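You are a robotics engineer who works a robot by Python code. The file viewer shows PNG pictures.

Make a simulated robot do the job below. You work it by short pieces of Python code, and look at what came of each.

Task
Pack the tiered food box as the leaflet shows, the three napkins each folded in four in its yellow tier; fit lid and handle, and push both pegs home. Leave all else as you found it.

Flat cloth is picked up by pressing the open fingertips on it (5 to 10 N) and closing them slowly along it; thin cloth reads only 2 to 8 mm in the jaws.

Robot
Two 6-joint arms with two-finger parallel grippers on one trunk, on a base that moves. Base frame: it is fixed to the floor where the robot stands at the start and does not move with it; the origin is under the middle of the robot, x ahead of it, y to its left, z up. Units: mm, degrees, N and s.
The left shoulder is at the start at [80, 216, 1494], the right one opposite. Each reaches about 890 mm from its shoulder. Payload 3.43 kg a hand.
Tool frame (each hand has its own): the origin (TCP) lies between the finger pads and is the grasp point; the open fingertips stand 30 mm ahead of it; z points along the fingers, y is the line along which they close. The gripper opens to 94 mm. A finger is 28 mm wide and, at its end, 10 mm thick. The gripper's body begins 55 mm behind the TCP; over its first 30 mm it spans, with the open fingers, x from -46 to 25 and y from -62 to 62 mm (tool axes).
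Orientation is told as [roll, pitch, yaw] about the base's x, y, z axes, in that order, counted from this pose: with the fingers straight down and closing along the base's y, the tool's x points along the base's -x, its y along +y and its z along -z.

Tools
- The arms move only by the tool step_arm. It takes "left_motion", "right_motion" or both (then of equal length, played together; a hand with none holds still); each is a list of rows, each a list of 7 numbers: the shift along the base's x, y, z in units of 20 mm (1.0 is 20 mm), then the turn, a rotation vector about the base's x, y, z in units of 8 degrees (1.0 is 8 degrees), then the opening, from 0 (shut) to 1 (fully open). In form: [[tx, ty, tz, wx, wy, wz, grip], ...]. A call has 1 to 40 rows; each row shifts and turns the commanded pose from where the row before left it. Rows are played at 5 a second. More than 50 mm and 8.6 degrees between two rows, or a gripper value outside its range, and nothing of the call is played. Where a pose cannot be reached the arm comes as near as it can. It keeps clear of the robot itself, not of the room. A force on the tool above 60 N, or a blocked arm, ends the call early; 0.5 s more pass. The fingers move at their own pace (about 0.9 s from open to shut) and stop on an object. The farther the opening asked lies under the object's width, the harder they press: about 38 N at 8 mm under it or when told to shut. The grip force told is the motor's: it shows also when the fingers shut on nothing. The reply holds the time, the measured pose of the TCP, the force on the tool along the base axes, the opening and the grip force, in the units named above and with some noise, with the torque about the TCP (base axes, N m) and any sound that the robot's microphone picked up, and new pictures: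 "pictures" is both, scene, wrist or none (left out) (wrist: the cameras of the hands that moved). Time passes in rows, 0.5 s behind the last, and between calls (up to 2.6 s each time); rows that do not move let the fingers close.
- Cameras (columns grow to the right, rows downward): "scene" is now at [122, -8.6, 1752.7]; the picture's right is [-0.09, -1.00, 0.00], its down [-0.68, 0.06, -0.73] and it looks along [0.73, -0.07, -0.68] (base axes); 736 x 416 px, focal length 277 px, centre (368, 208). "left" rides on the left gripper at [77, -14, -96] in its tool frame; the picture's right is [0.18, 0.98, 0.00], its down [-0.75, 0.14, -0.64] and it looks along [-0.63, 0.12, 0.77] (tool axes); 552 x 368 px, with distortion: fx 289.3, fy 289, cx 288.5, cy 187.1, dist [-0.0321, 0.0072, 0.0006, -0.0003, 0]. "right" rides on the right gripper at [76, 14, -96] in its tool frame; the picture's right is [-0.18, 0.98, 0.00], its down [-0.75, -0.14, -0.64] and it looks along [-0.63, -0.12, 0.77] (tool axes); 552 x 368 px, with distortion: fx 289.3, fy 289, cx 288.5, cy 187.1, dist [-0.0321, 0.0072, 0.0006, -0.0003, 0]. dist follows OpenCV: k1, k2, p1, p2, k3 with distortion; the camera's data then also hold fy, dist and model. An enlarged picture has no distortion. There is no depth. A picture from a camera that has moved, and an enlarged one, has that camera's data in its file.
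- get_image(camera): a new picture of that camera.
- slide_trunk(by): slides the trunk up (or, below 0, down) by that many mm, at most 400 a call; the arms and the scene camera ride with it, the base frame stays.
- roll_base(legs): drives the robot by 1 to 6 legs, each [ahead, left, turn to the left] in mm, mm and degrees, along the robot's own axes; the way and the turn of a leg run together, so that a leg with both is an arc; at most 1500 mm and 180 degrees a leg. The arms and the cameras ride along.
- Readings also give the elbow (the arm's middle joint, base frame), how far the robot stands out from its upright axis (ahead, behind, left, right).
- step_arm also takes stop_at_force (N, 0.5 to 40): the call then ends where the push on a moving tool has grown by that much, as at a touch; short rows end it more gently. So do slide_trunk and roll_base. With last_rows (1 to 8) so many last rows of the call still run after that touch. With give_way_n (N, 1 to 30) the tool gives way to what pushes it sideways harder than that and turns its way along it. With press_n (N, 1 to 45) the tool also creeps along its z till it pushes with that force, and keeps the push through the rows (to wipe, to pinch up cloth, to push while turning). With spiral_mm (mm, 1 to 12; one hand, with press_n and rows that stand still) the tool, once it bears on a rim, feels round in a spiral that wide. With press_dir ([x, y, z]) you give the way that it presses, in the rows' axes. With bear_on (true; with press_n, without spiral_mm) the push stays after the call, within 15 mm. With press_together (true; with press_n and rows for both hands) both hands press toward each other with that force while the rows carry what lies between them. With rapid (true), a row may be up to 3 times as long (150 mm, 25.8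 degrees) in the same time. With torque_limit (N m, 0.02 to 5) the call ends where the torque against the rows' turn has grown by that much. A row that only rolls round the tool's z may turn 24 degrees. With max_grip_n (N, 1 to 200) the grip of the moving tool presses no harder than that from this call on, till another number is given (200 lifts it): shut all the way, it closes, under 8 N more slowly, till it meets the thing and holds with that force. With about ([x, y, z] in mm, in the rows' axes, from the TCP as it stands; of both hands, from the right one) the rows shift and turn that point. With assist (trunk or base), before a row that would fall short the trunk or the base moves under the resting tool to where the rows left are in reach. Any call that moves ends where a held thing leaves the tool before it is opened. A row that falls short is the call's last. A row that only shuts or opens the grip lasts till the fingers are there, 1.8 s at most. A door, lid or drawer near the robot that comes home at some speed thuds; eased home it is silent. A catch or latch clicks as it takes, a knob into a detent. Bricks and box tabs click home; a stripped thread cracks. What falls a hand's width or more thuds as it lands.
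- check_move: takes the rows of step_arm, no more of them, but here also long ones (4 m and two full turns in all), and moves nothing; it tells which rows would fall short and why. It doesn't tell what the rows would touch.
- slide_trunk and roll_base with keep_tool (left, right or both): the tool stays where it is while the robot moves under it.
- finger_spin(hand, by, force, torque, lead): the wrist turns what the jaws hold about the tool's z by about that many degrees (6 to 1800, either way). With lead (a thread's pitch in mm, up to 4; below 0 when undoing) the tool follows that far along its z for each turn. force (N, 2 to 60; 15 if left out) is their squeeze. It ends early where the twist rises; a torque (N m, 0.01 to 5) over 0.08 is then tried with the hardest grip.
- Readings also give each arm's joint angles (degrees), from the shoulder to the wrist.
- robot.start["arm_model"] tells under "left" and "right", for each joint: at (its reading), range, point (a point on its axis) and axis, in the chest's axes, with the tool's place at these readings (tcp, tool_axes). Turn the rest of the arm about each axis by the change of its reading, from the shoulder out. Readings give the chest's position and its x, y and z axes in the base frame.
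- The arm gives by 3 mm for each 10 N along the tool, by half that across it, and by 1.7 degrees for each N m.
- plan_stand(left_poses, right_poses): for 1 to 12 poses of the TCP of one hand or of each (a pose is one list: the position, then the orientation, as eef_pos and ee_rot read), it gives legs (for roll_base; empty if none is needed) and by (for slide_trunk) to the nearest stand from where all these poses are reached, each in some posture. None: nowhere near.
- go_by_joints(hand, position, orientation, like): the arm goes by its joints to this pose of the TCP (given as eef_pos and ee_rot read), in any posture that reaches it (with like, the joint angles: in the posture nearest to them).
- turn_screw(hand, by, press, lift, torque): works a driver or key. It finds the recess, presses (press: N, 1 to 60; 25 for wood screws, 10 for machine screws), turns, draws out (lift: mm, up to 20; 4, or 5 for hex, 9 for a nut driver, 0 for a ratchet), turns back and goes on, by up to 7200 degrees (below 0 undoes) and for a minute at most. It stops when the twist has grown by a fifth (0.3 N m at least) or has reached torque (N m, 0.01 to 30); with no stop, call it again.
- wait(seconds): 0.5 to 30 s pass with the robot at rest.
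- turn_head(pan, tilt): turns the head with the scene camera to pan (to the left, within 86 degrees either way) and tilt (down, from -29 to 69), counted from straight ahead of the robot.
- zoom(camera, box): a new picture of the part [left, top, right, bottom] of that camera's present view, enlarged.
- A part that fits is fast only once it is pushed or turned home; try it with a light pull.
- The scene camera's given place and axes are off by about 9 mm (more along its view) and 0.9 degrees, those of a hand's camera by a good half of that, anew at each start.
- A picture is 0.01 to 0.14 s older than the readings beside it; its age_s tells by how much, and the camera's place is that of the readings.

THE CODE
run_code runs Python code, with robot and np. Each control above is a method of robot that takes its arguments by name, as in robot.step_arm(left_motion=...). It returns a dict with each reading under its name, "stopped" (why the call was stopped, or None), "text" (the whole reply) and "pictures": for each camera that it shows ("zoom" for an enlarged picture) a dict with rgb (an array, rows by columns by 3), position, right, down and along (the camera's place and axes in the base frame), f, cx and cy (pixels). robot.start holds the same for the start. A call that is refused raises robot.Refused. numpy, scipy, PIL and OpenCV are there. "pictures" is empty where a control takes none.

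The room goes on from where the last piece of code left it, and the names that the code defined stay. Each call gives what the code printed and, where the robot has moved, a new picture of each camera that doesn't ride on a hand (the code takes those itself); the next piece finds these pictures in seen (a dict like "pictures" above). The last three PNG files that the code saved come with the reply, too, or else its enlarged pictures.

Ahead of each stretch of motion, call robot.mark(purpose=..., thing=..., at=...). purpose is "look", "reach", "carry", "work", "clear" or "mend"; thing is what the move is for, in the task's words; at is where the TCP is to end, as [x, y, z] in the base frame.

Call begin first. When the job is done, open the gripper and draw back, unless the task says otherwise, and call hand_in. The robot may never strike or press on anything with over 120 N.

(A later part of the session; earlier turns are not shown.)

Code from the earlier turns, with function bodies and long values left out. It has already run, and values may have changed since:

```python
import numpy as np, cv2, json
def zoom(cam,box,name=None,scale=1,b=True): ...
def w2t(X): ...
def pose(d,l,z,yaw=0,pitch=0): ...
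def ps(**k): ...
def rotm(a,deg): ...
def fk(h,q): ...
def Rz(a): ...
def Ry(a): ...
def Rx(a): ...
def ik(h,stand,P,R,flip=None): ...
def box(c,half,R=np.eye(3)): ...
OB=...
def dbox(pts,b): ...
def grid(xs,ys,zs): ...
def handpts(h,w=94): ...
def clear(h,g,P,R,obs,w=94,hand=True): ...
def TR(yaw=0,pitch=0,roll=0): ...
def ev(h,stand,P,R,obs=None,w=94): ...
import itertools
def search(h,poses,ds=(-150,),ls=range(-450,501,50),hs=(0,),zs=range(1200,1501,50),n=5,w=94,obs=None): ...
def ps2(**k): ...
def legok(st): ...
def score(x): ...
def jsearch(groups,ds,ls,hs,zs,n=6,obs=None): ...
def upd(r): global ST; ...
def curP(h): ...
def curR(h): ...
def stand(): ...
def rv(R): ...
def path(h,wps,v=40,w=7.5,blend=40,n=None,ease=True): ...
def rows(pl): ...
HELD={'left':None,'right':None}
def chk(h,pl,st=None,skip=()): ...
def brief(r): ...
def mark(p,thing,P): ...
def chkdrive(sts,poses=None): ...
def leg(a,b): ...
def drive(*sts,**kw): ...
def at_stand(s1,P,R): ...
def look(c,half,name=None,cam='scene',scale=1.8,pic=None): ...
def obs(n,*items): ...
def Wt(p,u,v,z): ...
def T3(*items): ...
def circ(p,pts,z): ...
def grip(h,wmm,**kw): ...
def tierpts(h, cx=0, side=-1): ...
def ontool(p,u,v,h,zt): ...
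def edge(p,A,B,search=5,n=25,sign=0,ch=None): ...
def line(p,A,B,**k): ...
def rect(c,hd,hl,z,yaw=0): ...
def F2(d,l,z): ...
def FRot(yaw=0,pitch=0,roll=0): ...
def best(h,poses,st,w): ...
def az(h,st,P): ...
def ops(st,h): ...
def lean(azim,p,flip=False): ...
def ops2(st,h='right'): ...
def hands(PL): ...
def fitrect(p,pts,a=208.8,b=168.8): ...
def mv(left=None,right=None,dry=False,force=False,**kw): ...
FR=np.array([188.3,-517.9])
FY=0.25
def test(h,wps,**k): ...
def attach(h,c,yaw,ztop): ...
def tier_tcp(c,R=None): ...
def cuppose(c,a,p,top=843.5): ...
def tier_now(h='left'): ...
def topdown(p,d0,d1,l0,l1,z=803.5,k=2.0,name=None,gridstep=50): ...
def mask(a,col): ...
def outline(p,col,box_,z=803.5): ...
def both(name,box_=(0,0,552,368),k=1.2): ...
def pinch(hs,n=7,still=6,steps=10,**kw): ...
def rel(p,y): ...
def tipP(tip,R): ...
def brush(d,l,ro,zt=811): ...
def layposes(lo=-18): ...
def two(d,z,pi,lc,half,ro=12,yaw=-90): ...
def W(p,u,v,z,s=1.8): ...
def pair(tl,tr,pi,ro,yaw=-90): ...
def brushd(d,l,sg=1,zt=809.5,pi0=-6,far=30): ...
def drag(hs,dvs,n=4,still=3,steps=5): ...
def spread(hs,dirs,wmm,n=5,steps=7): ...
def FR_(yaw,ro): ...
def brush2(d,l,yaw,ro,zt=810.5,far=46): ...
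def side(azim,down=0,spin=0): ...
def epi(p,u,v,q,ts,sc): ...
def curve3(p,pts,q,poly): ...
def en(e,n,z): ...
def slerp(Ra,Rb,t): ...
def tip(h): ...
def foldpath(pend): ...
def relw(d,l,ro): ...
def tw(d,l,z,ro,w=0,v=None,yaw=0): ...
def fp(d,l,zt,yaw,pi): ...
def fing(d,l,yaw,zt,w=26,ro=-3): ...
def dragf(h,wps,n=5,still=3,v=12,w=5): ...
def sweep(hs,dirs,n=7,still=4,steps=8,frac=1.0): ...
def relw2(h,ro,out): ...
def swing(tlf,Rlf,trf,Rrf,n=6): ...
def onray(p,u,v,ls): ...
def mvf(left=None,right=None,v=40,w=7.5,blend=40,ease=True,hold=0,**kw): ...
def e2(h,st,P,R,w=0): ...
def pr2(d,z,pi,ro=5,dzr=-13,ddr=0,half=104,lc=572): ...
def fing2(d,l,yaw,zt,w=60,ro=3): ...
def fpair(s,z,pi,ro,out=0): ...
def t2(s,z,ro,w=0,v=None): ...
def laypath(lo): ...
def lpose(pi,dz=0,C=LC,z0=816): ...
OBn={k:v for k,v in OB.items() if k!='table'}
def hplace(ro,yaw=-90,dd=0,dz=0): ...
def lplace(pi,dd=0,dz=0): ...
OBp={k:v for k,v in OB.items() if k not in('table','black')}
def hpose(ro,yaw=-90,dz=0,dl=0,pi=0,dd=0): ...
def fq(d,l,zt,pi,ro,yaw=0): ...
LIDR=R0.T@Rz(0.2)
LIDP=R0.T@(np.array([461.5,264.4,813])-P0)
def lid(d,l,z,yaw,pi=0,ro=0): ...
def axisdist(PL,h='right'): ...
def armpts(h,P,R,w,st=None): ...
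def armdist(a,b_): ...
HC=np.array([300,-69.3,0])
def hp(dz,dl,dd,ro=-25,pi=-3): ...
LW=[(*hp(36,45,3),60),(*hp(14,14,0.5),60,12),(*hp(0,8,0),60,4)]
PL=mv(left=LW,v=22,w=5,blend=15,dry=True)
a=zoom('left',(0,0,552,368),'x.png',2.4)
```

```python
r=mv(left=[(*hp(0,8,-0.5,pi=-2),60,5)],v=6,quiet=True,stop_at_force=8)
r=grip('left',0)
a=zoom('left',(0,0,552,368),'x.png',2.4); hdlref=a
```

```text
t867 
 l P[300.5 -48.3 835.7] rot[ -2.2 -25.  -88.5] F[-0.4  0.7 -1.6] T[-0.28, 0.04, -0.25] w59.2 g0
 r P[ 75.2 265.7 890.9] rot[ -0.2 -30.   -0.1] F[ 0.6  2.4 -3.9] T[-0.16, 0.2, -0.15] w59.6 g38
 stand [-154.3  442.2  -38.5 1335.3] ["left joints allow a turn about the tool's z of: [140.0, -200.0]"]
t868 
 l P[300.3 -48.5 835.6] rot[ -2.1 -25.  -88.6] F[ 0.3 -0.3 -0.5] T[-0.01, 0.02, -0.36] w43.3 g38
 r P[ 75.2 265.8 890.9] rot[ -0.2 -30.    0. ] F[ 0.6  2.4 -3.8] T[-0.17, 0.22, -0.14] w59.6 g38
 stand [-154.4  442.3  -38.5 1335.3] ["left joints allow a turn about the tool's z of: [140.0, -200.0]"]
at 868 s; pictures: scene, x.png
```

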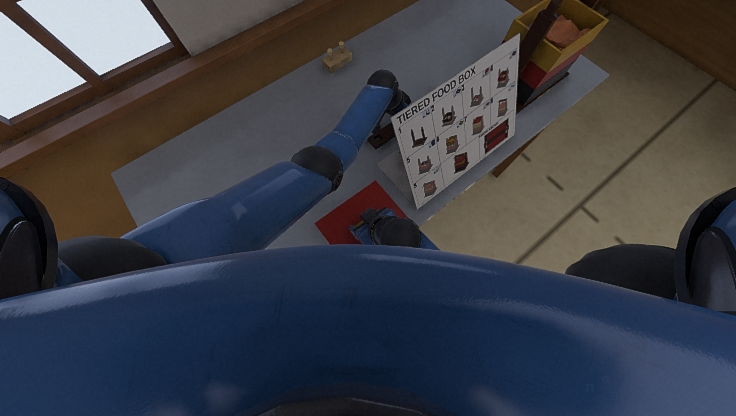

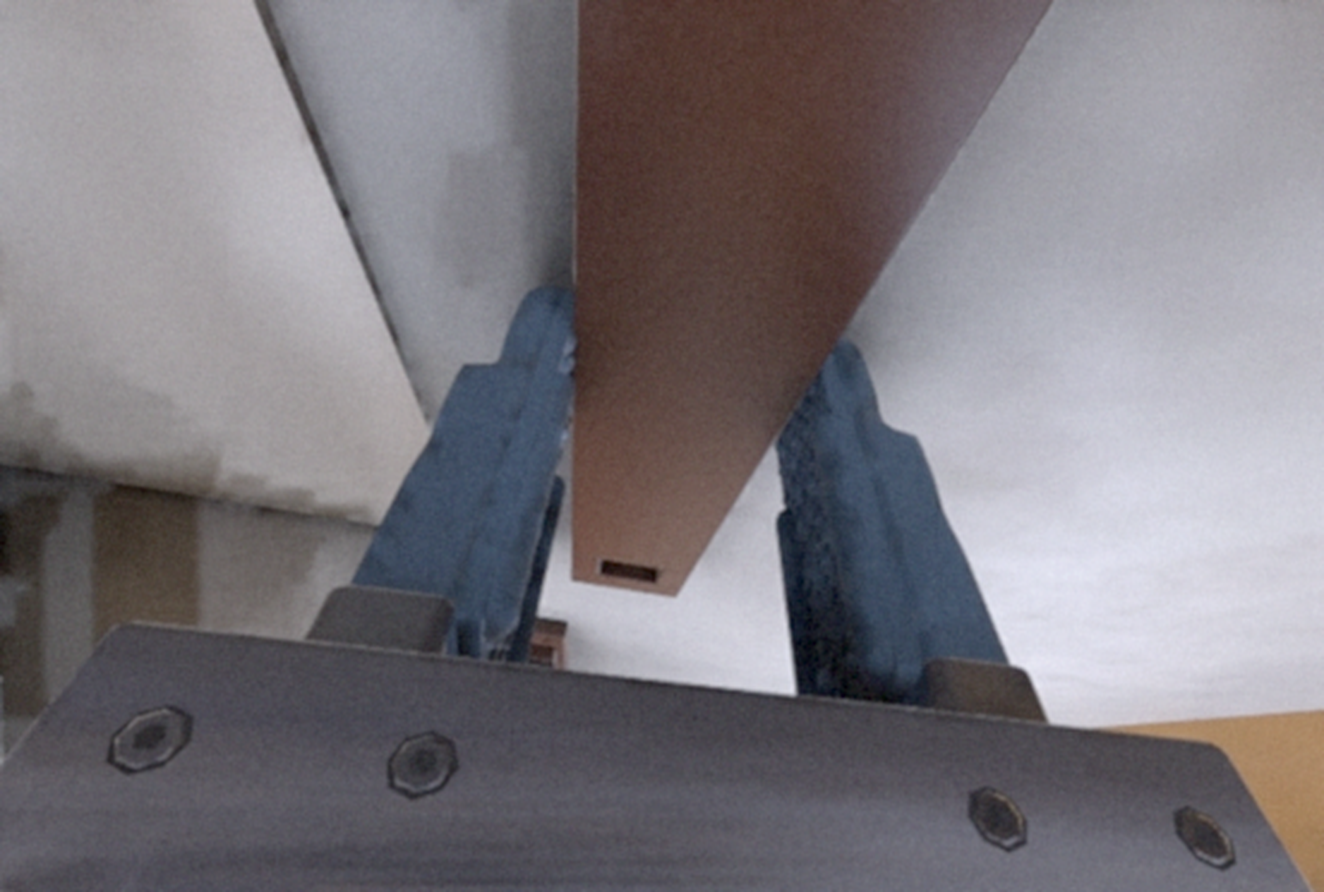

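```python
P0,R0=curP('left'),curR('left'); HDR=R0.T@Rz(0.55)@Ry(2); HDP=R0.T@(np.array([299.6,-69.3,817.5])-P0); print(HDP)
pts=np.array([[x,y,z] for x in (-21.5,21.5) for y in np.linspace(-146.5,146.5,13) for z in(0,-15)])
HELD['left']=pts@HDR.T+HDP
def hdl(d,l,z,yaw,pi=0,ro=0):
    R=Rz(yaw)@Ry(-pi)@Rx(ro)@HDR.T; return np.array([d,l,z])-R@HDP,R
LW=[(*hdl(300,-66,832,0.5,-2),0,6),(*hdl(308,0,858,0.5,-2),0,20),(*hdl(340,200,868,0,0),0),(*hdl(365,340,872,-20,4),0)]
PL=mv(left=LW,v=26,w=5,blend=30,dry=True)
A_=armpts('right',curP('right'),curR('right'),60); print(min(armdist(A_,armpts('left',x[0],x[1],43)) for x in PL['left']))
print([round(min(dbox(HELD['left']@x[1].T+x[0],OB[k]).min() for k in('leaf','leafback'))) for x in PL['left']])
SP=(-450,-380,0,1494); s=stand()
chkdrive([(s[0],s[1],s[2],1494),(-440,330,0),SP[:3]],{'left':PL['left'][-1][:2],'right':(curP('right'),curR('right'))})
```

```text
[-11.2  -0.3  25.2]
left rows 21 clear (26, 'leaf', 1) margin 6 D 665 qend [20.0, 4.0, 0.0, 111.0, 27.0, -109.0, -82.0]
every row is in reach
50
[62, 62, 62, 62, 64, 67, 69, 72, 76, 80, 85, 89, 93, 97, 100, 105, 113, 125, 143, 164, 183, 195]
left drive clear (53, 'held-table', 0, np.float64(0.0)) ends [  12.7 -117.4 1048.8] [  4.5 -24.9 -73.4]
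right drive clear (44, 'held-table', 0, np.float64(0.0)) ends [-160.4 -375.3 1049.6] [ -0.2 -30.   38.5]
at 868 s; pictures: scene
```

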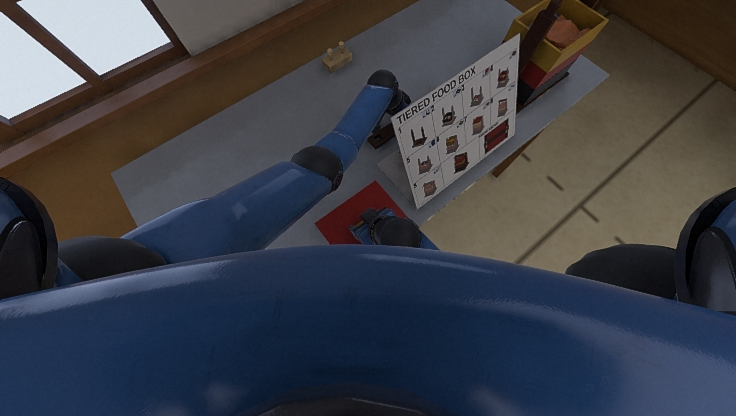

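```python
mark('carry','handle',LW[-1][0])
r=mv(left=LW,v=26,w=5,blend=30,quiet=True)
a=zoom('left',(0,0,552,368),'x.png',2.4); p=look((365,340,872),220,'z.png')
OBt=OB.pop('table'); chkdrive([(s[0],s[1],s[2],1494),(-440,330,0),SP[:3]]); OB['table']=OBt
```

```text
t872 
 l P[371.7 360.3 890.4] rot[   4.5  -24.9 -111.8] F[ 1.   0.3 -2.4] T[-0.19, 0.17, -0.2] w43.3 g38
 r P[ 75.3 265.9 890.9] rot[ -0.2 -30.    0. ] F[ 0.7  2.6 -3.7] T[-0.22, 0.23, -0.19] w59.6 g38
 stand [-154.2  442.5  -38.5 1335.3] ["left joints allow a turn about the tool's z of: [90.0, -250.0]"]
left drive clear (61, 'held-leaf', 2, np.float64(0.5)) ends [  12.7 -117.  1049.1] [  4.5 -24.9 -73.3]
right drive clear (52, 'held-leaf', 1, np.float64(0.0)) ends [-160.5 -375.4 1049.6] [ -0.2 -30.   38.5]
at 872 s; pictures: scene, x.png, z.png
```

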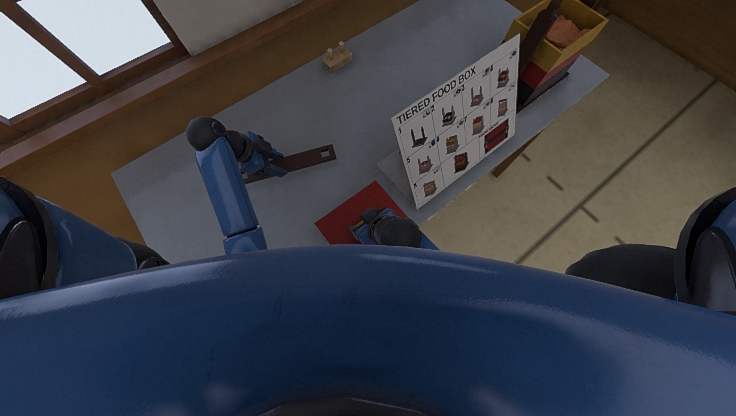

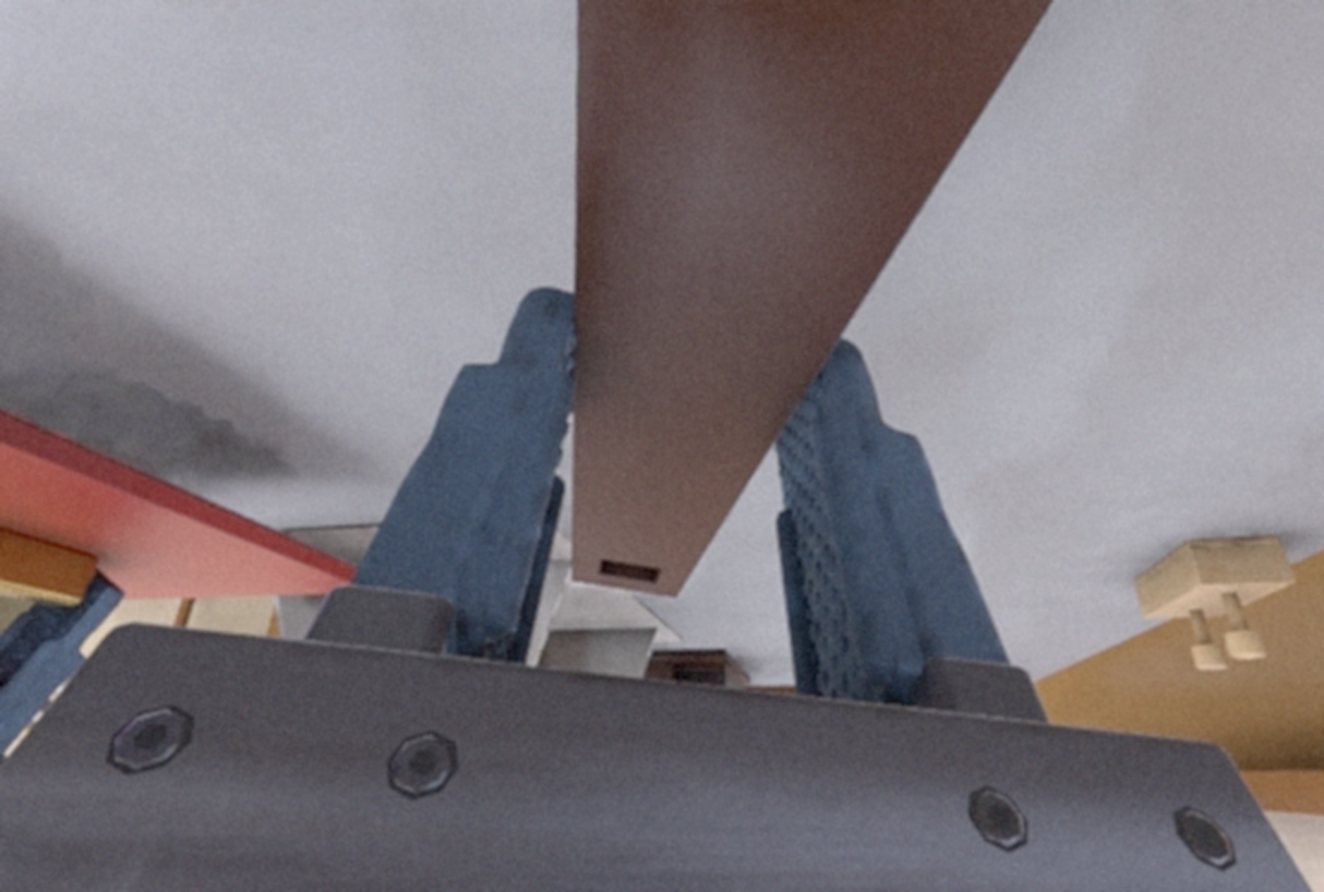

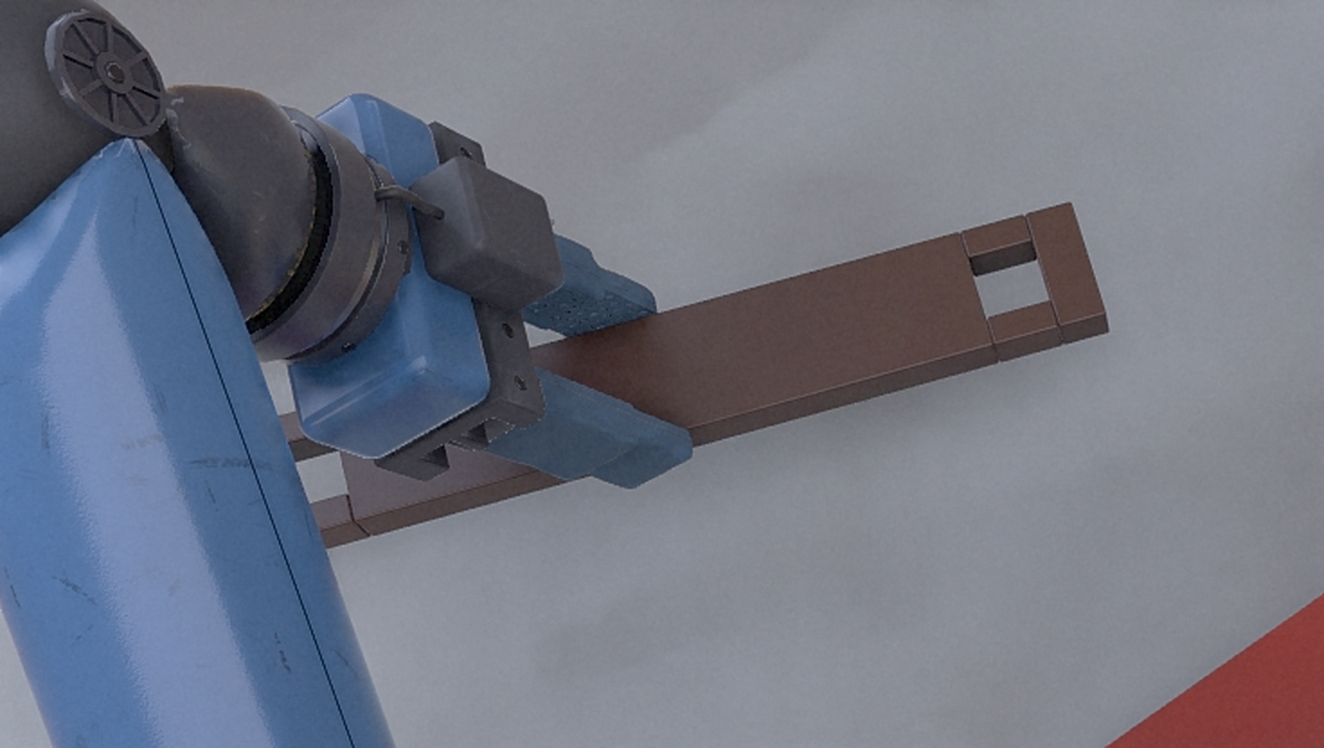

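```python
def hpt(x,y,z=0): return curR('left')@(HDR@np.array([x,y,z])+HDP)+curP('left')
for uv,q in [((1072,203),(21.5,-146.5)),((1105,312),(-21.5,-146.5)),((958,233),(21.5,-108)),((993,343),(-21.5,-108)),((355,518),(-21.5,108))]:
    X=hpt(*q); print(X,Wt(p,*uv,X[2])-X)
mark('carry','lid',F2(-200,0,1080))
r=upd(robot.slide_trunk(by=1494-stand()[3]))
r=drive((-440,340,0))
OBt=OB.pop('table'); chkdrive([SP[:3]]); OB['table']=OBt
```

```text
[336.  195.3 873.7] [-0.5 -0.6  0. ]
[295.6 209.9 870.7] [-0.1 -0.2  0. ]
[349.1 231.5 873.7] [0.3 0.6 0. ]
[308.7 246.1 870.7] [-0.   0.1  0. ]
[382.1 449.2 870.9] [-0.4 -2.3  0. ]
t878 
 l P[  11.9  610.4 1049.6] rot[  4.6 -24.9 -72.6] F[ 1.1  1.  -2.7] T[-0.36, 0.18, -0.29] w43.3 g38
 r P[-157.9  350.7 1049.9] rot[ -0.2 -30.1  39.2] F[ 1.2 -0.3 -2.1] T[-0.2, 0.2, 0.06] w59.6 g37
 stand [-447.4  342.2    0.7 1493.8] 
left drive clear (66, 'held-leaf', 0, np.float64(0.93)) ends [  12.6 -117.6 1049.6] [  4.6 -24.9 -73.3]
right drive clear (123, 'held-black', 0, np.float64(1.0)) ends [-160.4 -375.2 1049.9] [ -0.2 -30.1  38.5]
at 878 s; pictures: scene
```

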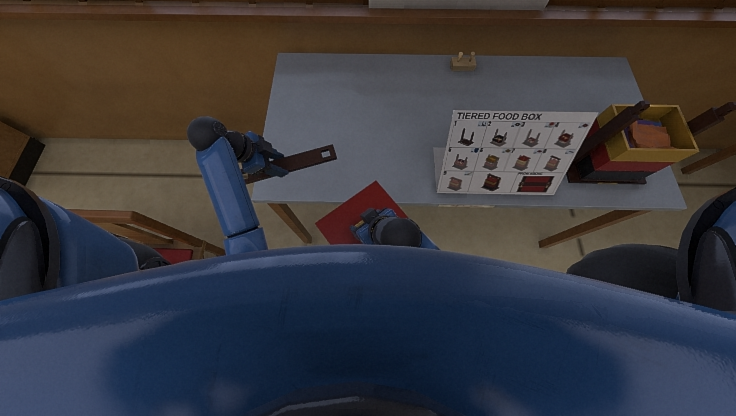

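```python
res=[]
for st in itertools.product((-420,-450,-480),range(-480,-279,25),(0,),(1494,1505)):
    if not legok(st): continue
    eh=[ev('left',st,*hdl(FR[0]+dd,FR[1],1093.5+dz,FY),OBp,43) for dd,dz in((0,0),(0,52),(-50,54))]
    el_=[ev('right',st,*lid(FR[0]+dd,FR[1],1021+dz,FY),OBp,60) for dd,dz in((0,0),(0,22),(-130,22))]
    if None in eh+el_: continue
    res.append((min(min(3*e['m'],2*(684-e['D'])+5) for e in eh+el_),st,[(e['m'],e['D'],e['c']) for e in eh],[(e['m'],e['D'],e['c']) for e in el_]))
res.sort(key=lambda x:-x[0])
for x in res[:10]: print(x)
```

```text
(51, (-420, -305, 0, 1505), [(31, 652, 27), (24, 637, 79), (17, 596, 86)], [(35, 495, 60), (31, 483, 61), (21, 378, 125)])
(51, (-420, -280, 0, 1494), [(34, 661, 27), (26, 648, 79), (18, 607, 86)], [(33, 489, 60), (29, 478, 61), (20, 371, 125)])
(48, (-420, -305, 0, 1494), [(30, 648, 27), (22, 635, 79), (16, 593, 86)], [(33, 489, 60), (29, 477, 61), (20, 371, 125)])
(48, (-450, -330, 0, 1494), [(32, 662, 27), (24, 648, 79), (16, 605, 86)], [(34, 515, 60), (31, 504, 61), (25, 395, 125)])
(45, (-450, -355, 0, 1505), [(30, 654, 27), (22, 640, 79), (15, 596, 86)], [(36, 523, 60), (33, 512, 61), (27, 404, 125)])
(43, (-420, -280, 0, 1505), [(36, 665, 27), (27, 650, 79), (20, 610, 86)], [(35, 495, 60), (31, 484, 61), (21, 379, 125)])
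(43, (-450, -330, 0, 1505), [(34, 665, 27), (25, 651, 79), (18, 608, 86)], [(36, 521, 60), (33, 510, 61), (26, 402, 125)])
(42, (-420, -330, 0, 1505), [(28, 640, 27), (20, 625, 79), (14, 583, 86)], [(35, 496, 60), (31, 484, 61), (21, 379, 125)])
(42, (-450, -355, 0, 1494), [(28, 651, 27), (21, 637, 79), (14, 593, 86)], [(34, 517, 60), (31, 506, 61), (25, 398, 125)])
(42, (-480, -405, 0, 1505), [(30, 662, 27), (22, 647, 79), (14, 602, 86)], [(39, 555, 60), (35, 545, 61), (27, 437, 125)])
at 878 s; pictures: none, as the robot has not moved
```

```python
SP=(-435,-345,0,1494)
OBt=OB.pop('table'); chkdrive([(-445,-300,0),SP[:3]]); OB['table']=OBt
r=drive((-438,-345,0))
p=look(F2(0,0,1040),190,'z.png'); pbox=p
```

```text
left drive clear (53, 'held-leaf', 1, np.float64(1.0)) ends [  27.6  -82.6 1049.6] [  4.6 -24.9 -73.3]
right drive clear (119, 'held-black', 1, np.float64(1.0)) ends [-145.4 -340.2 1049.9] [ -0.2 -30.1  38.5]
t882 
 l P[  27.4  -68.4 1048.6] rot[  4.5 -24.9 -72.3] F[-0.1  0.7 -1.3] T[-0.01, 0.13, -0.3] w43.3 g38
 r P[-141.5 -328.7 1049.6] rot[ -0.3 -29.9  39.4] F[-0.7 -1.4 -2.6] T[-0.12, -0.15, 0.08] w59.6 g38
 stand [-430.4 -337.6    0.9 1493.8]
at 882 s; pictures: scene, z.png
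```

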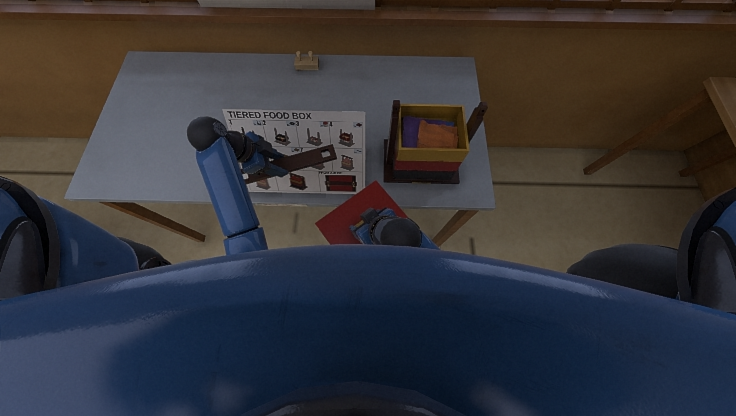

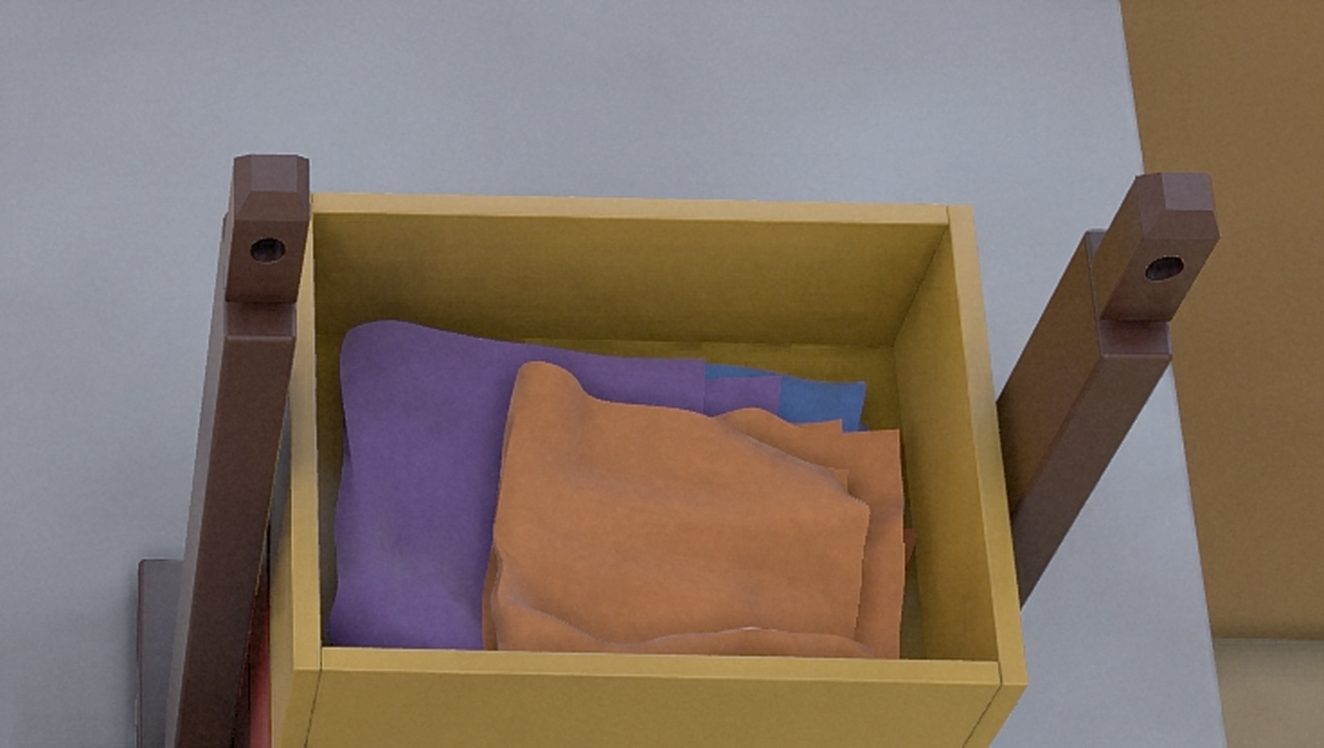

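```python
I=np.array([Wt(p,*uv,1014.5) for uv in [(315,212),(948,224),(997,662),(322,647)]]); print(I,I.mean(0))
Oo=np.array([Wt(p,*uv,1014.5) for uv in [(971,207),(1026,684),(293,669)]]); print(Oo,(Oo[0]+Oo[2])/2)
print('yaw',np.degrees(np.arctan2((I[1]-I[0]+I[2]-I[3])[0],-(I[1]-I[0]+I[2]-I[3])[1])),np.degrees(np.arctan2((I[0]-I[3]+I[1]-I[2])[1],(I[0]-I[3]+I[1]-I[2])[0])))
pL=look((178,-398.5,1100),40,'x.png'); pR=look((179,-636.5,1100),40,'y.png')
```

```text
[[ 264.9 -421.7 1014.5]
 [ 266.4 -614.2 1014.5]
 [ 112.1 -615.  1014.5]
 [ 111.  -422.3 1014.5]] [ 188.6 -518.3 1014.5]
[[ 273.  -621.7 1014.5]
 [ 105.1 -622.6 1014.5]
 [ 103.4 -414.  1014.5]] [ 188.2 -517.8 1014.5]
yaw 0.39130817899787396 0.2598163745173389
at 882 s; pictures: x.png, y.png
```

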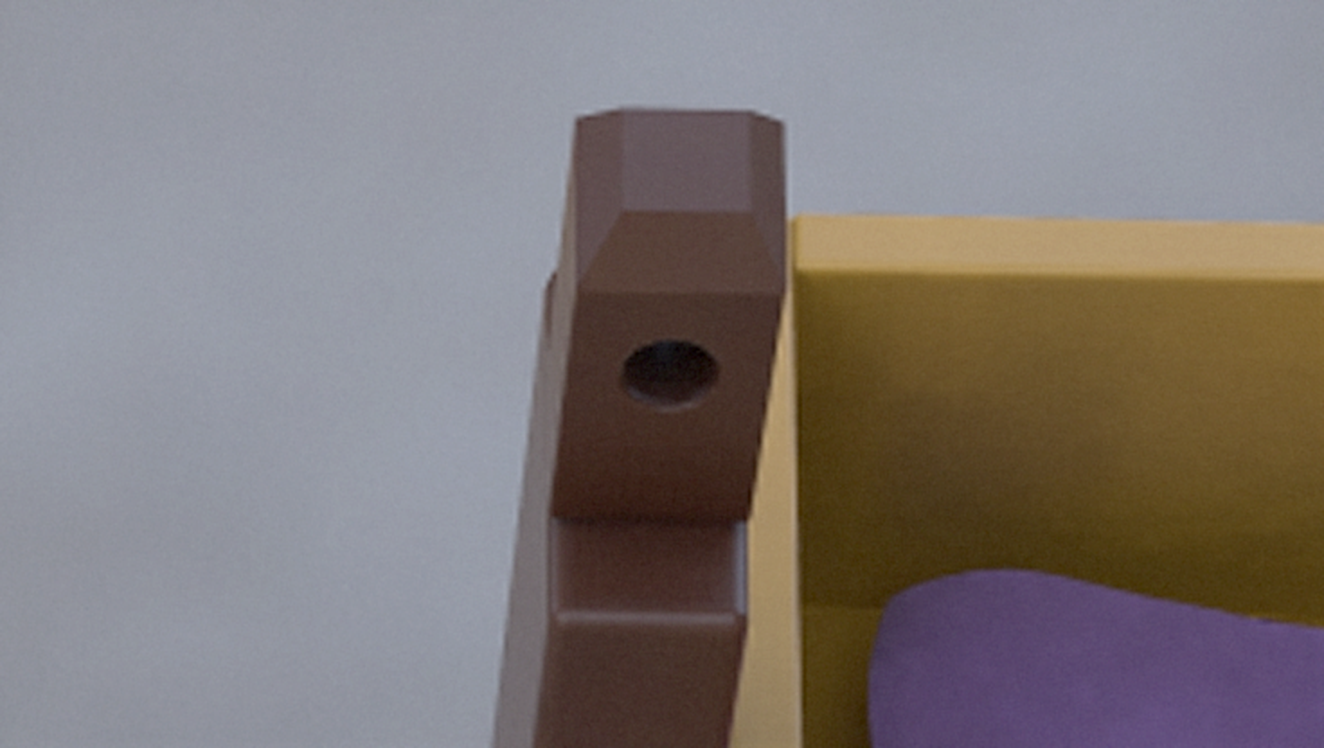

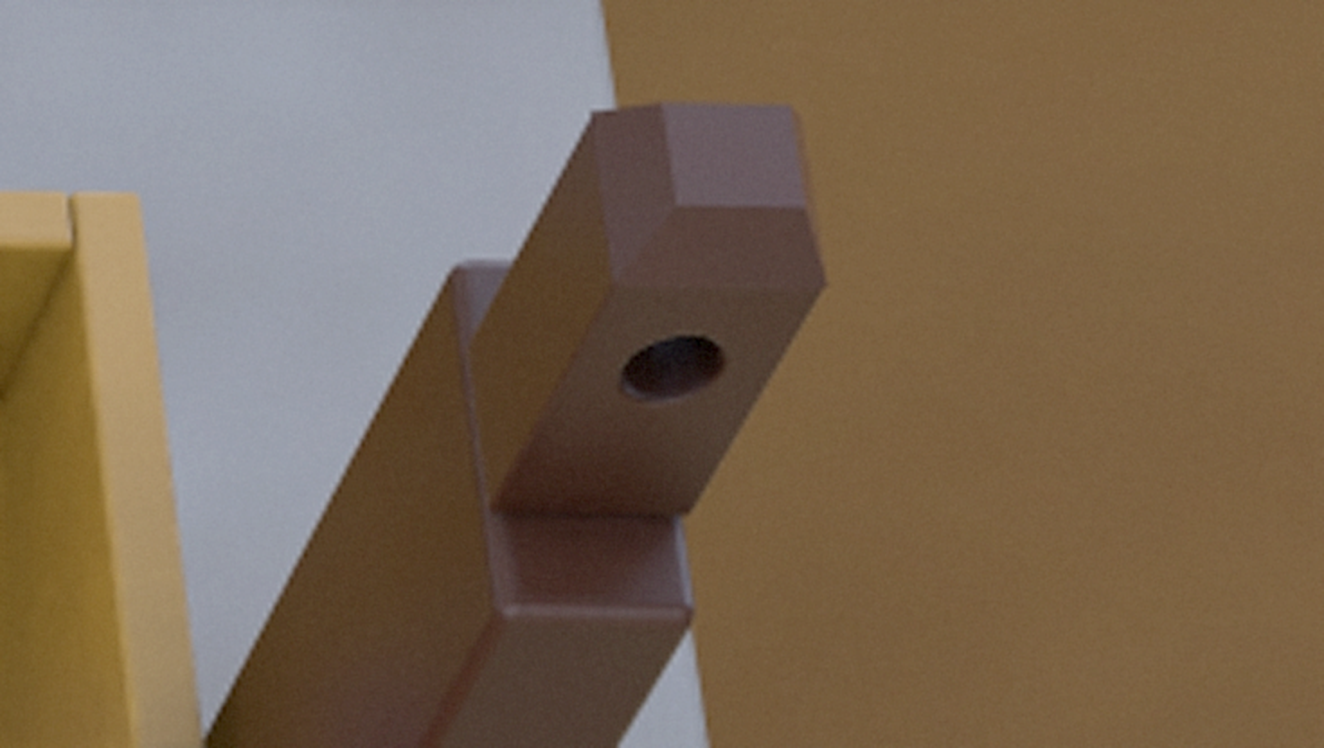

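```python
TC=np.array([188.4,-518.0]); TY=0.35
def lidT(dd,z,dl=0,dy=0):
    c=TC+(Rz(TY)@[dd,dl,0])[:2]; return lid(c[0],c[1],z,TY+dy)
RW=[(*lid(-70,-440,1036,16),0),(*lid(-5,-518,1042,1),0),(*lidT(-128,1042),0)]
PL=mv(right=RW,v=28,w=6,dry=True)
A_=armpts('left',curP('left'),curR('left'),43); print(min(armdist(A_,armpts('right',x[0],x[1],60)) for x in PL['right']))
mark('carry','lid',lidT(0,1021.5)[0])
r=mv(right=RW,v=28,w=6,quiet=True)
p=look(F2(-60,0,1040),190,'z.png'); b=zoom('right',(0,0,552,368),'x.png',2.4)
```

```text
right rows 12 clear (17, 'held-black', 10) margin 8 D 380 qend [-5.0, -6.0, 0.0, 125.0, -3.0, -89.0, 5.0]
every row is in reach
115
t885 
 l P[  27.2  -69.7 1049. ] rot[  4.5 -24.9 -72.3] F[ 1.4  1.2 -4.2] T[-0.2, 0.24, -0.34] w43.3 g38
 r P[  47.3 -519.8 1076.2] rot[  0.1 -30.3   0.2] F[-2.1  0.4 -4.1] T[-0.34, -0.4, 0.01] w59.6 g37
 stand [-430.7 -339.5    0.9 1493.8] ["right joints allow a turn about the tool's z of: [160.0, -170.0]"]
at 885 s; pictures: scene, z.png, x.png
```

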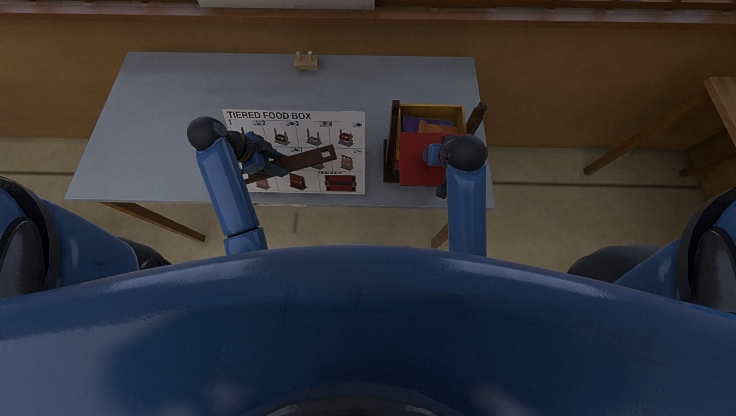

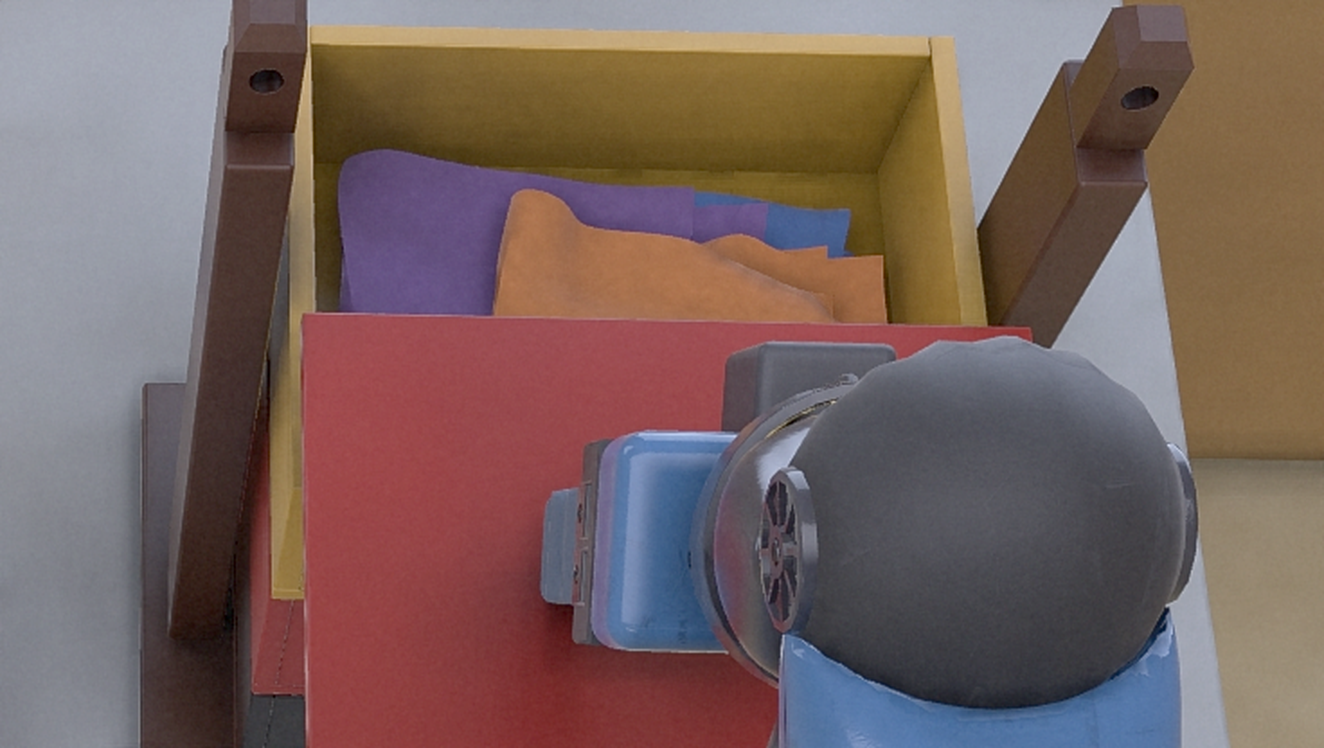

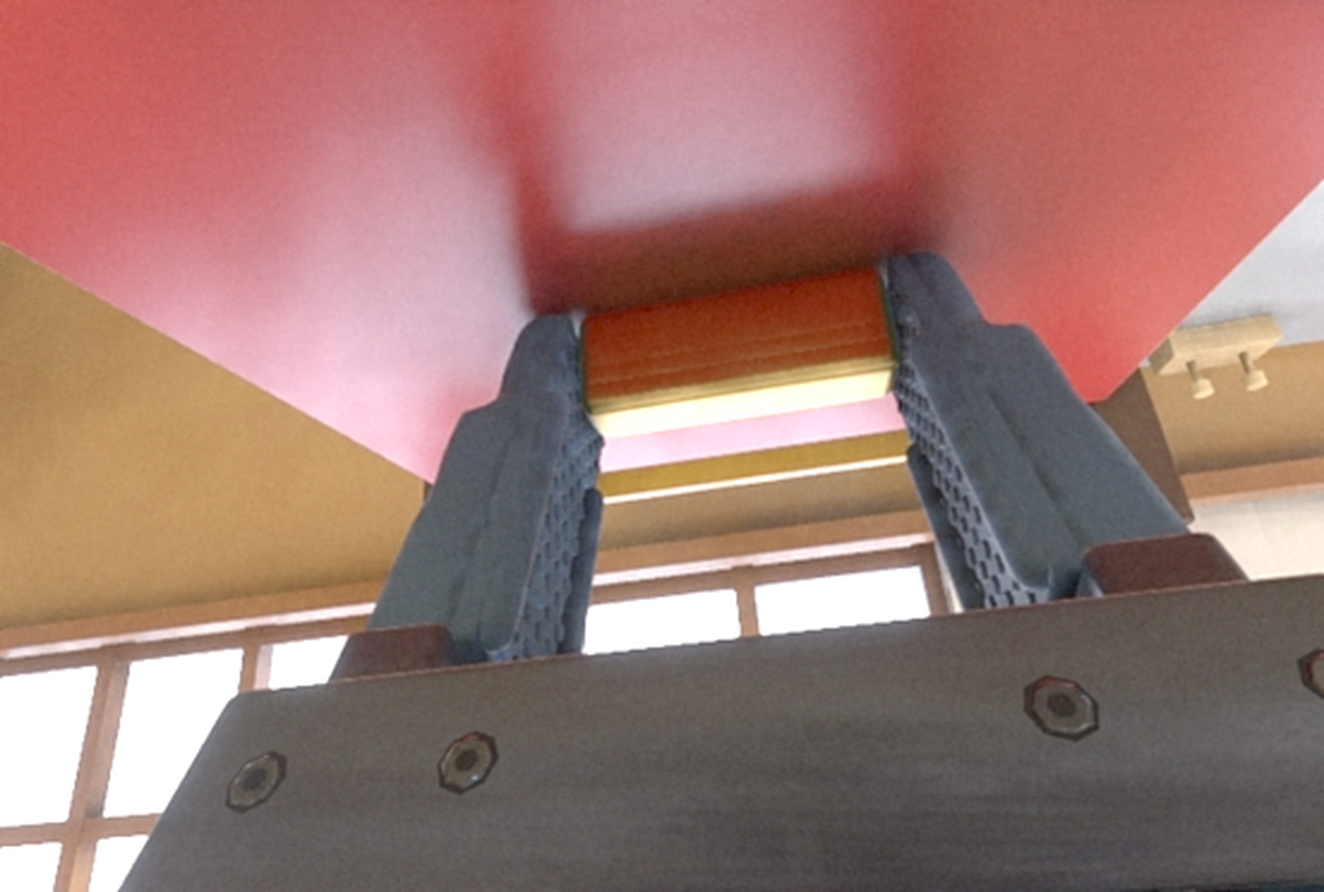

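```python
def lpt(x,y,z=0): return curR('right')@(LIDR@np.array([x,y,z])+LIDP)+curP('right')
for uv,q in [((303,313),(84.5,104.5)),((1030,328),(84.5,-104.5))]:
    X=lpt(*q); print(X,Wt(p,*uv,X[2])-X)
print(Wt(p,305,740,lpt(-10,104.5)[2]),lpt(-10,104.5))
print(Wt(p,312,44,1014.5),Wt(p,929,55,1014.5),Wt(p,954,38,1014.5)); print(lpt(0,0))
```

```text
[ 144.3 -415.  1042.9] [-0.2  0.3 -0. ]
[ 145.3 -624.  1042.6] [0.4 0.1 0. ]
[   6.6 -414.3 1042.6] [  49.8 -415.4 1042.6]
[ 264.7 -421.5 1014.5] [ 266.3 -614.  1014.5] [ 273.1 -622.4 1014.5]
[  60.3 -519.9 1042.4]
at 885 s; pictures: none, as the robot has not moved
```

```python
RW=[(*lidT(-10,1039),0),(*lidT(0,1031),0,6)]
r=mv(right=RW,v=15,w=5,blend=8,quiet=True,skip=('black',),hold=1)
p=look(F2(0,0,1030),170,'z.png'); print(lpt(0,0),lpt(84.5,104.5),lpt(-84.5,104.5),lpt(-84.5,-104.5),lpt(84.5,-104.5))
```

```text
t888 
 l P[  27.4  -69.7 1049. ] rot[  4.5 -24.9 -72.3] F[ 1.3  1.4 -4. ] T[-0.21, 0.24, -0.34] w43.3 g38
 r P[ 175.4 -517.9 1063.6] rot[  0.1 -30.3   0.2] F[-1.  -0.7 -1.4] T[-0.07, 0.09, 0.1] w59.6 g38
 stand [-430.5 -339.4    0.9 1493.8] ["right joints allow a turn about the tool's z of: [160.0, -170.0]"]
[ 188.5 -517.9 1029.8] [ 272.5 -413.1 1030.3] [ 103.5 -413.8 1029.7] [ 104.4 -622.8 1029.4] [ 273.4 -622.1 1030. ]
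at 888 s; pictures: scene, z.png
```

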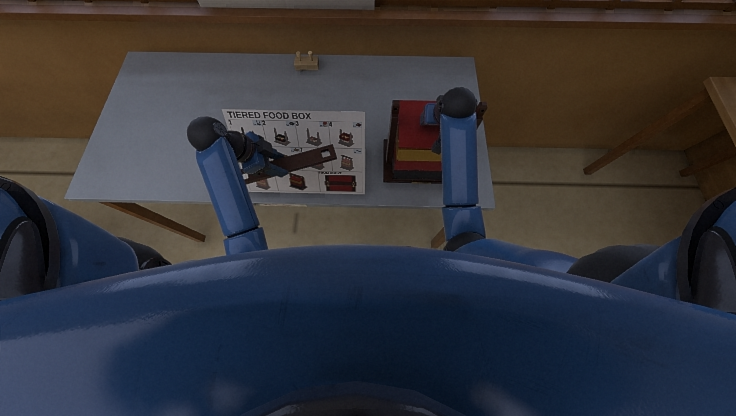

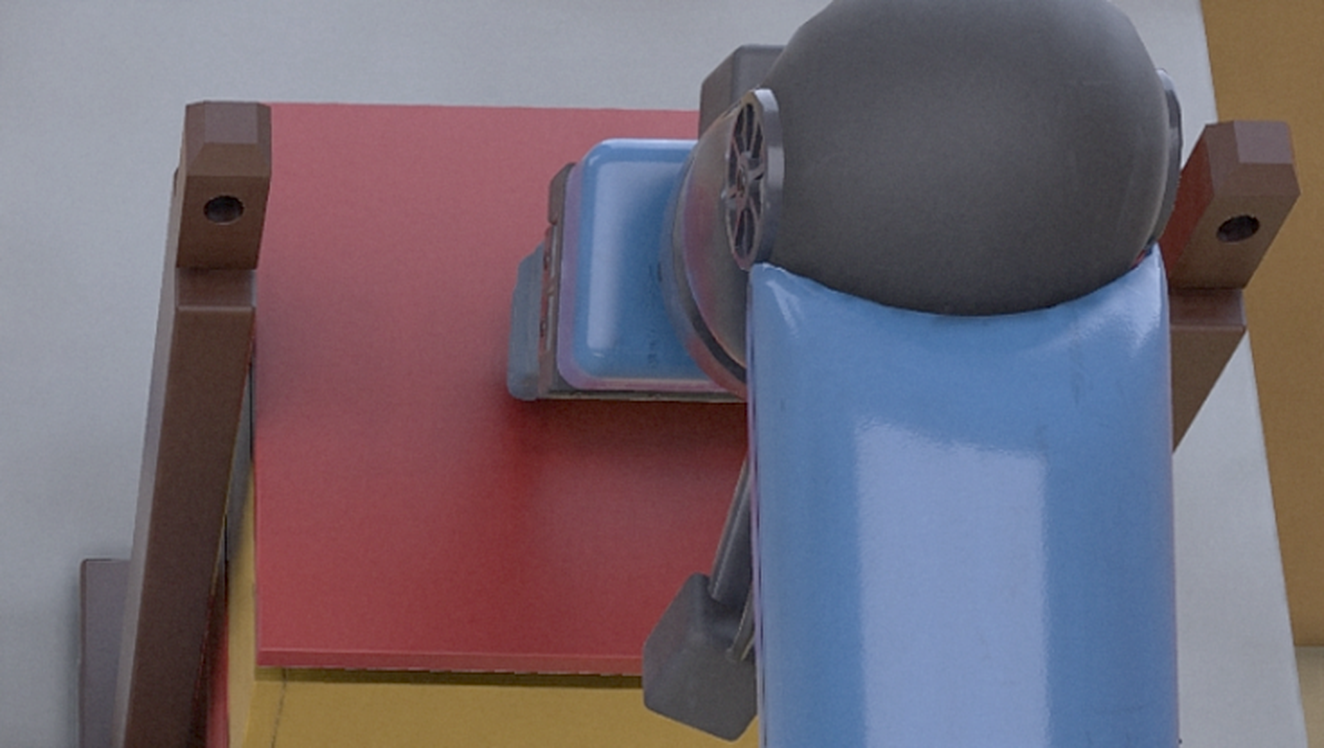

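```python
mark('work','lid',lidT(0,1021.5)[0])
r=upd(robot.step_arm(right_motion=[[0,0,-0.11,0,0,0,0]]*7,stop_at_force=9)); brief(r); print(lpt(0,0))
p=look(F2(-84,70,1018),50,'z.png')
```

```text
t890 STOPPED: stopped in row 7 (right hand): the force on the tool changed by as much as was asked; the commanded pose now lies on the row's line, as far along as the tool got 
 l P[  27.5  -69.7 1048.8] rot[  4.5 -24.9 -72.3] F[-0.2  0.4 -2. ] T[0.06, 0.05, -0.18] w43.3 g38
 r P[ 176.2 -517.7 1054.9] rot[ -0.  -30.1   0.3] F[ 0.7 -1.2 -1.6] T[-0.06, -0.04, 0.43] w59.6 g38
 stand [-430.2 -339.4    0.9 1493.7] ["right joints allow a turn about the tool's z of: [160.0, -170.0]", "stopped in row 7 (right hand): the force on the tool changed by as much as was asked; the commanded pose now lies on the row's line, as far along as the tool got"]
[ 189.1 -517.8 1021.1]
at 890 s; pictures: scene, z.png
```

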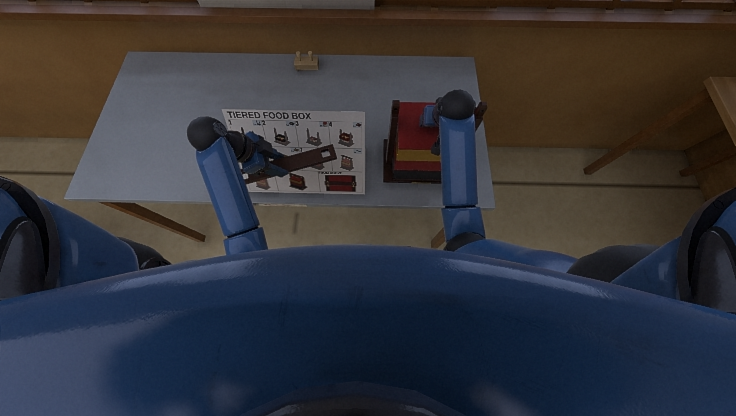

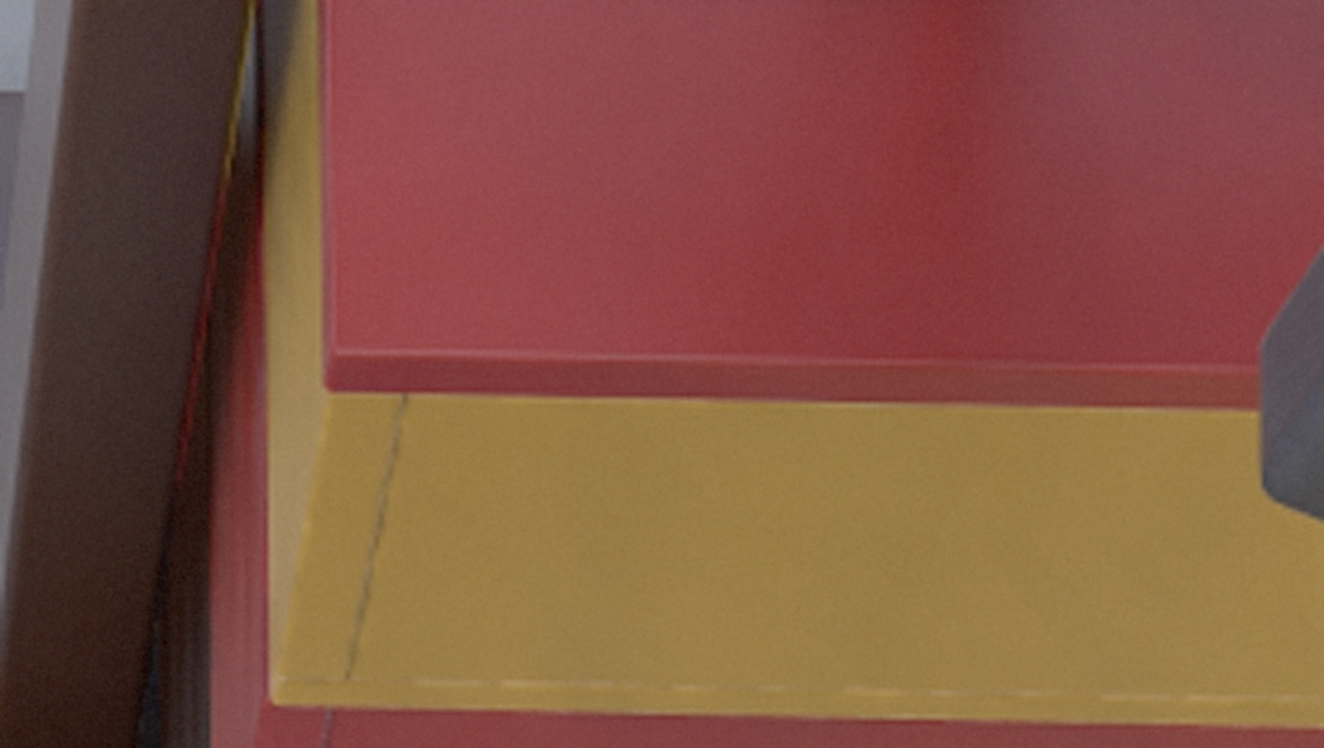

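```python
HELD['right']=None
P0,R0=curP('right'),curR('right'); Rp=Rz(28)@TR(0,45,0); Pp=np.array([10,-715,1105.])
RW=[(P0+[0,0,0.6],R0,78,0.25),(P0+[-15,0,26],R0,80,10),(np.array([50,-560,1095.]),Rz(6)@TR(0,36,0),70,30),(Pp,Rp,40,30)]
PL=mv(right=RW,v=30,w=6,blend=25,dry=True,skip=('black',))
mark('clear','lid',Pp)
r=mv(right=RW,v=30,w=6,blend=25,quiet=True,skip=('black',))
p=look(F2(0,0,1040),170,'z.png'); b=zoom('right',(0,0,552,368),'x.png',2.4)
```

```text
right rows 17 clear (49, 'postR', 8) margin 16 D 496 qend [46.0, -1.0, 0.0, 120.0, 43.0, -99.0, -58.0]
every row is in reach
t895 
 l P[  27.1  -69.7 1049.1] rot[  4.5 -24.9 -72.3] F[-0.2 -0.8 -2.3] T[0.15, 0.1, -0.13] w43.3 g38
 r P[   9.  -715.2 1104.1] rot[ -0.2 -45.   28.4] F[ 0.   1.1 -1.5] T[-0.16, 0.0, -0.02] w39.2 g0
 stand [-430.9 -339.4    0.9 1493.8] ["right joints allow a turn about the tool's z of: [230.0, -110.0]"]
at 895 s; pictures: scene, z.png, x.png
```

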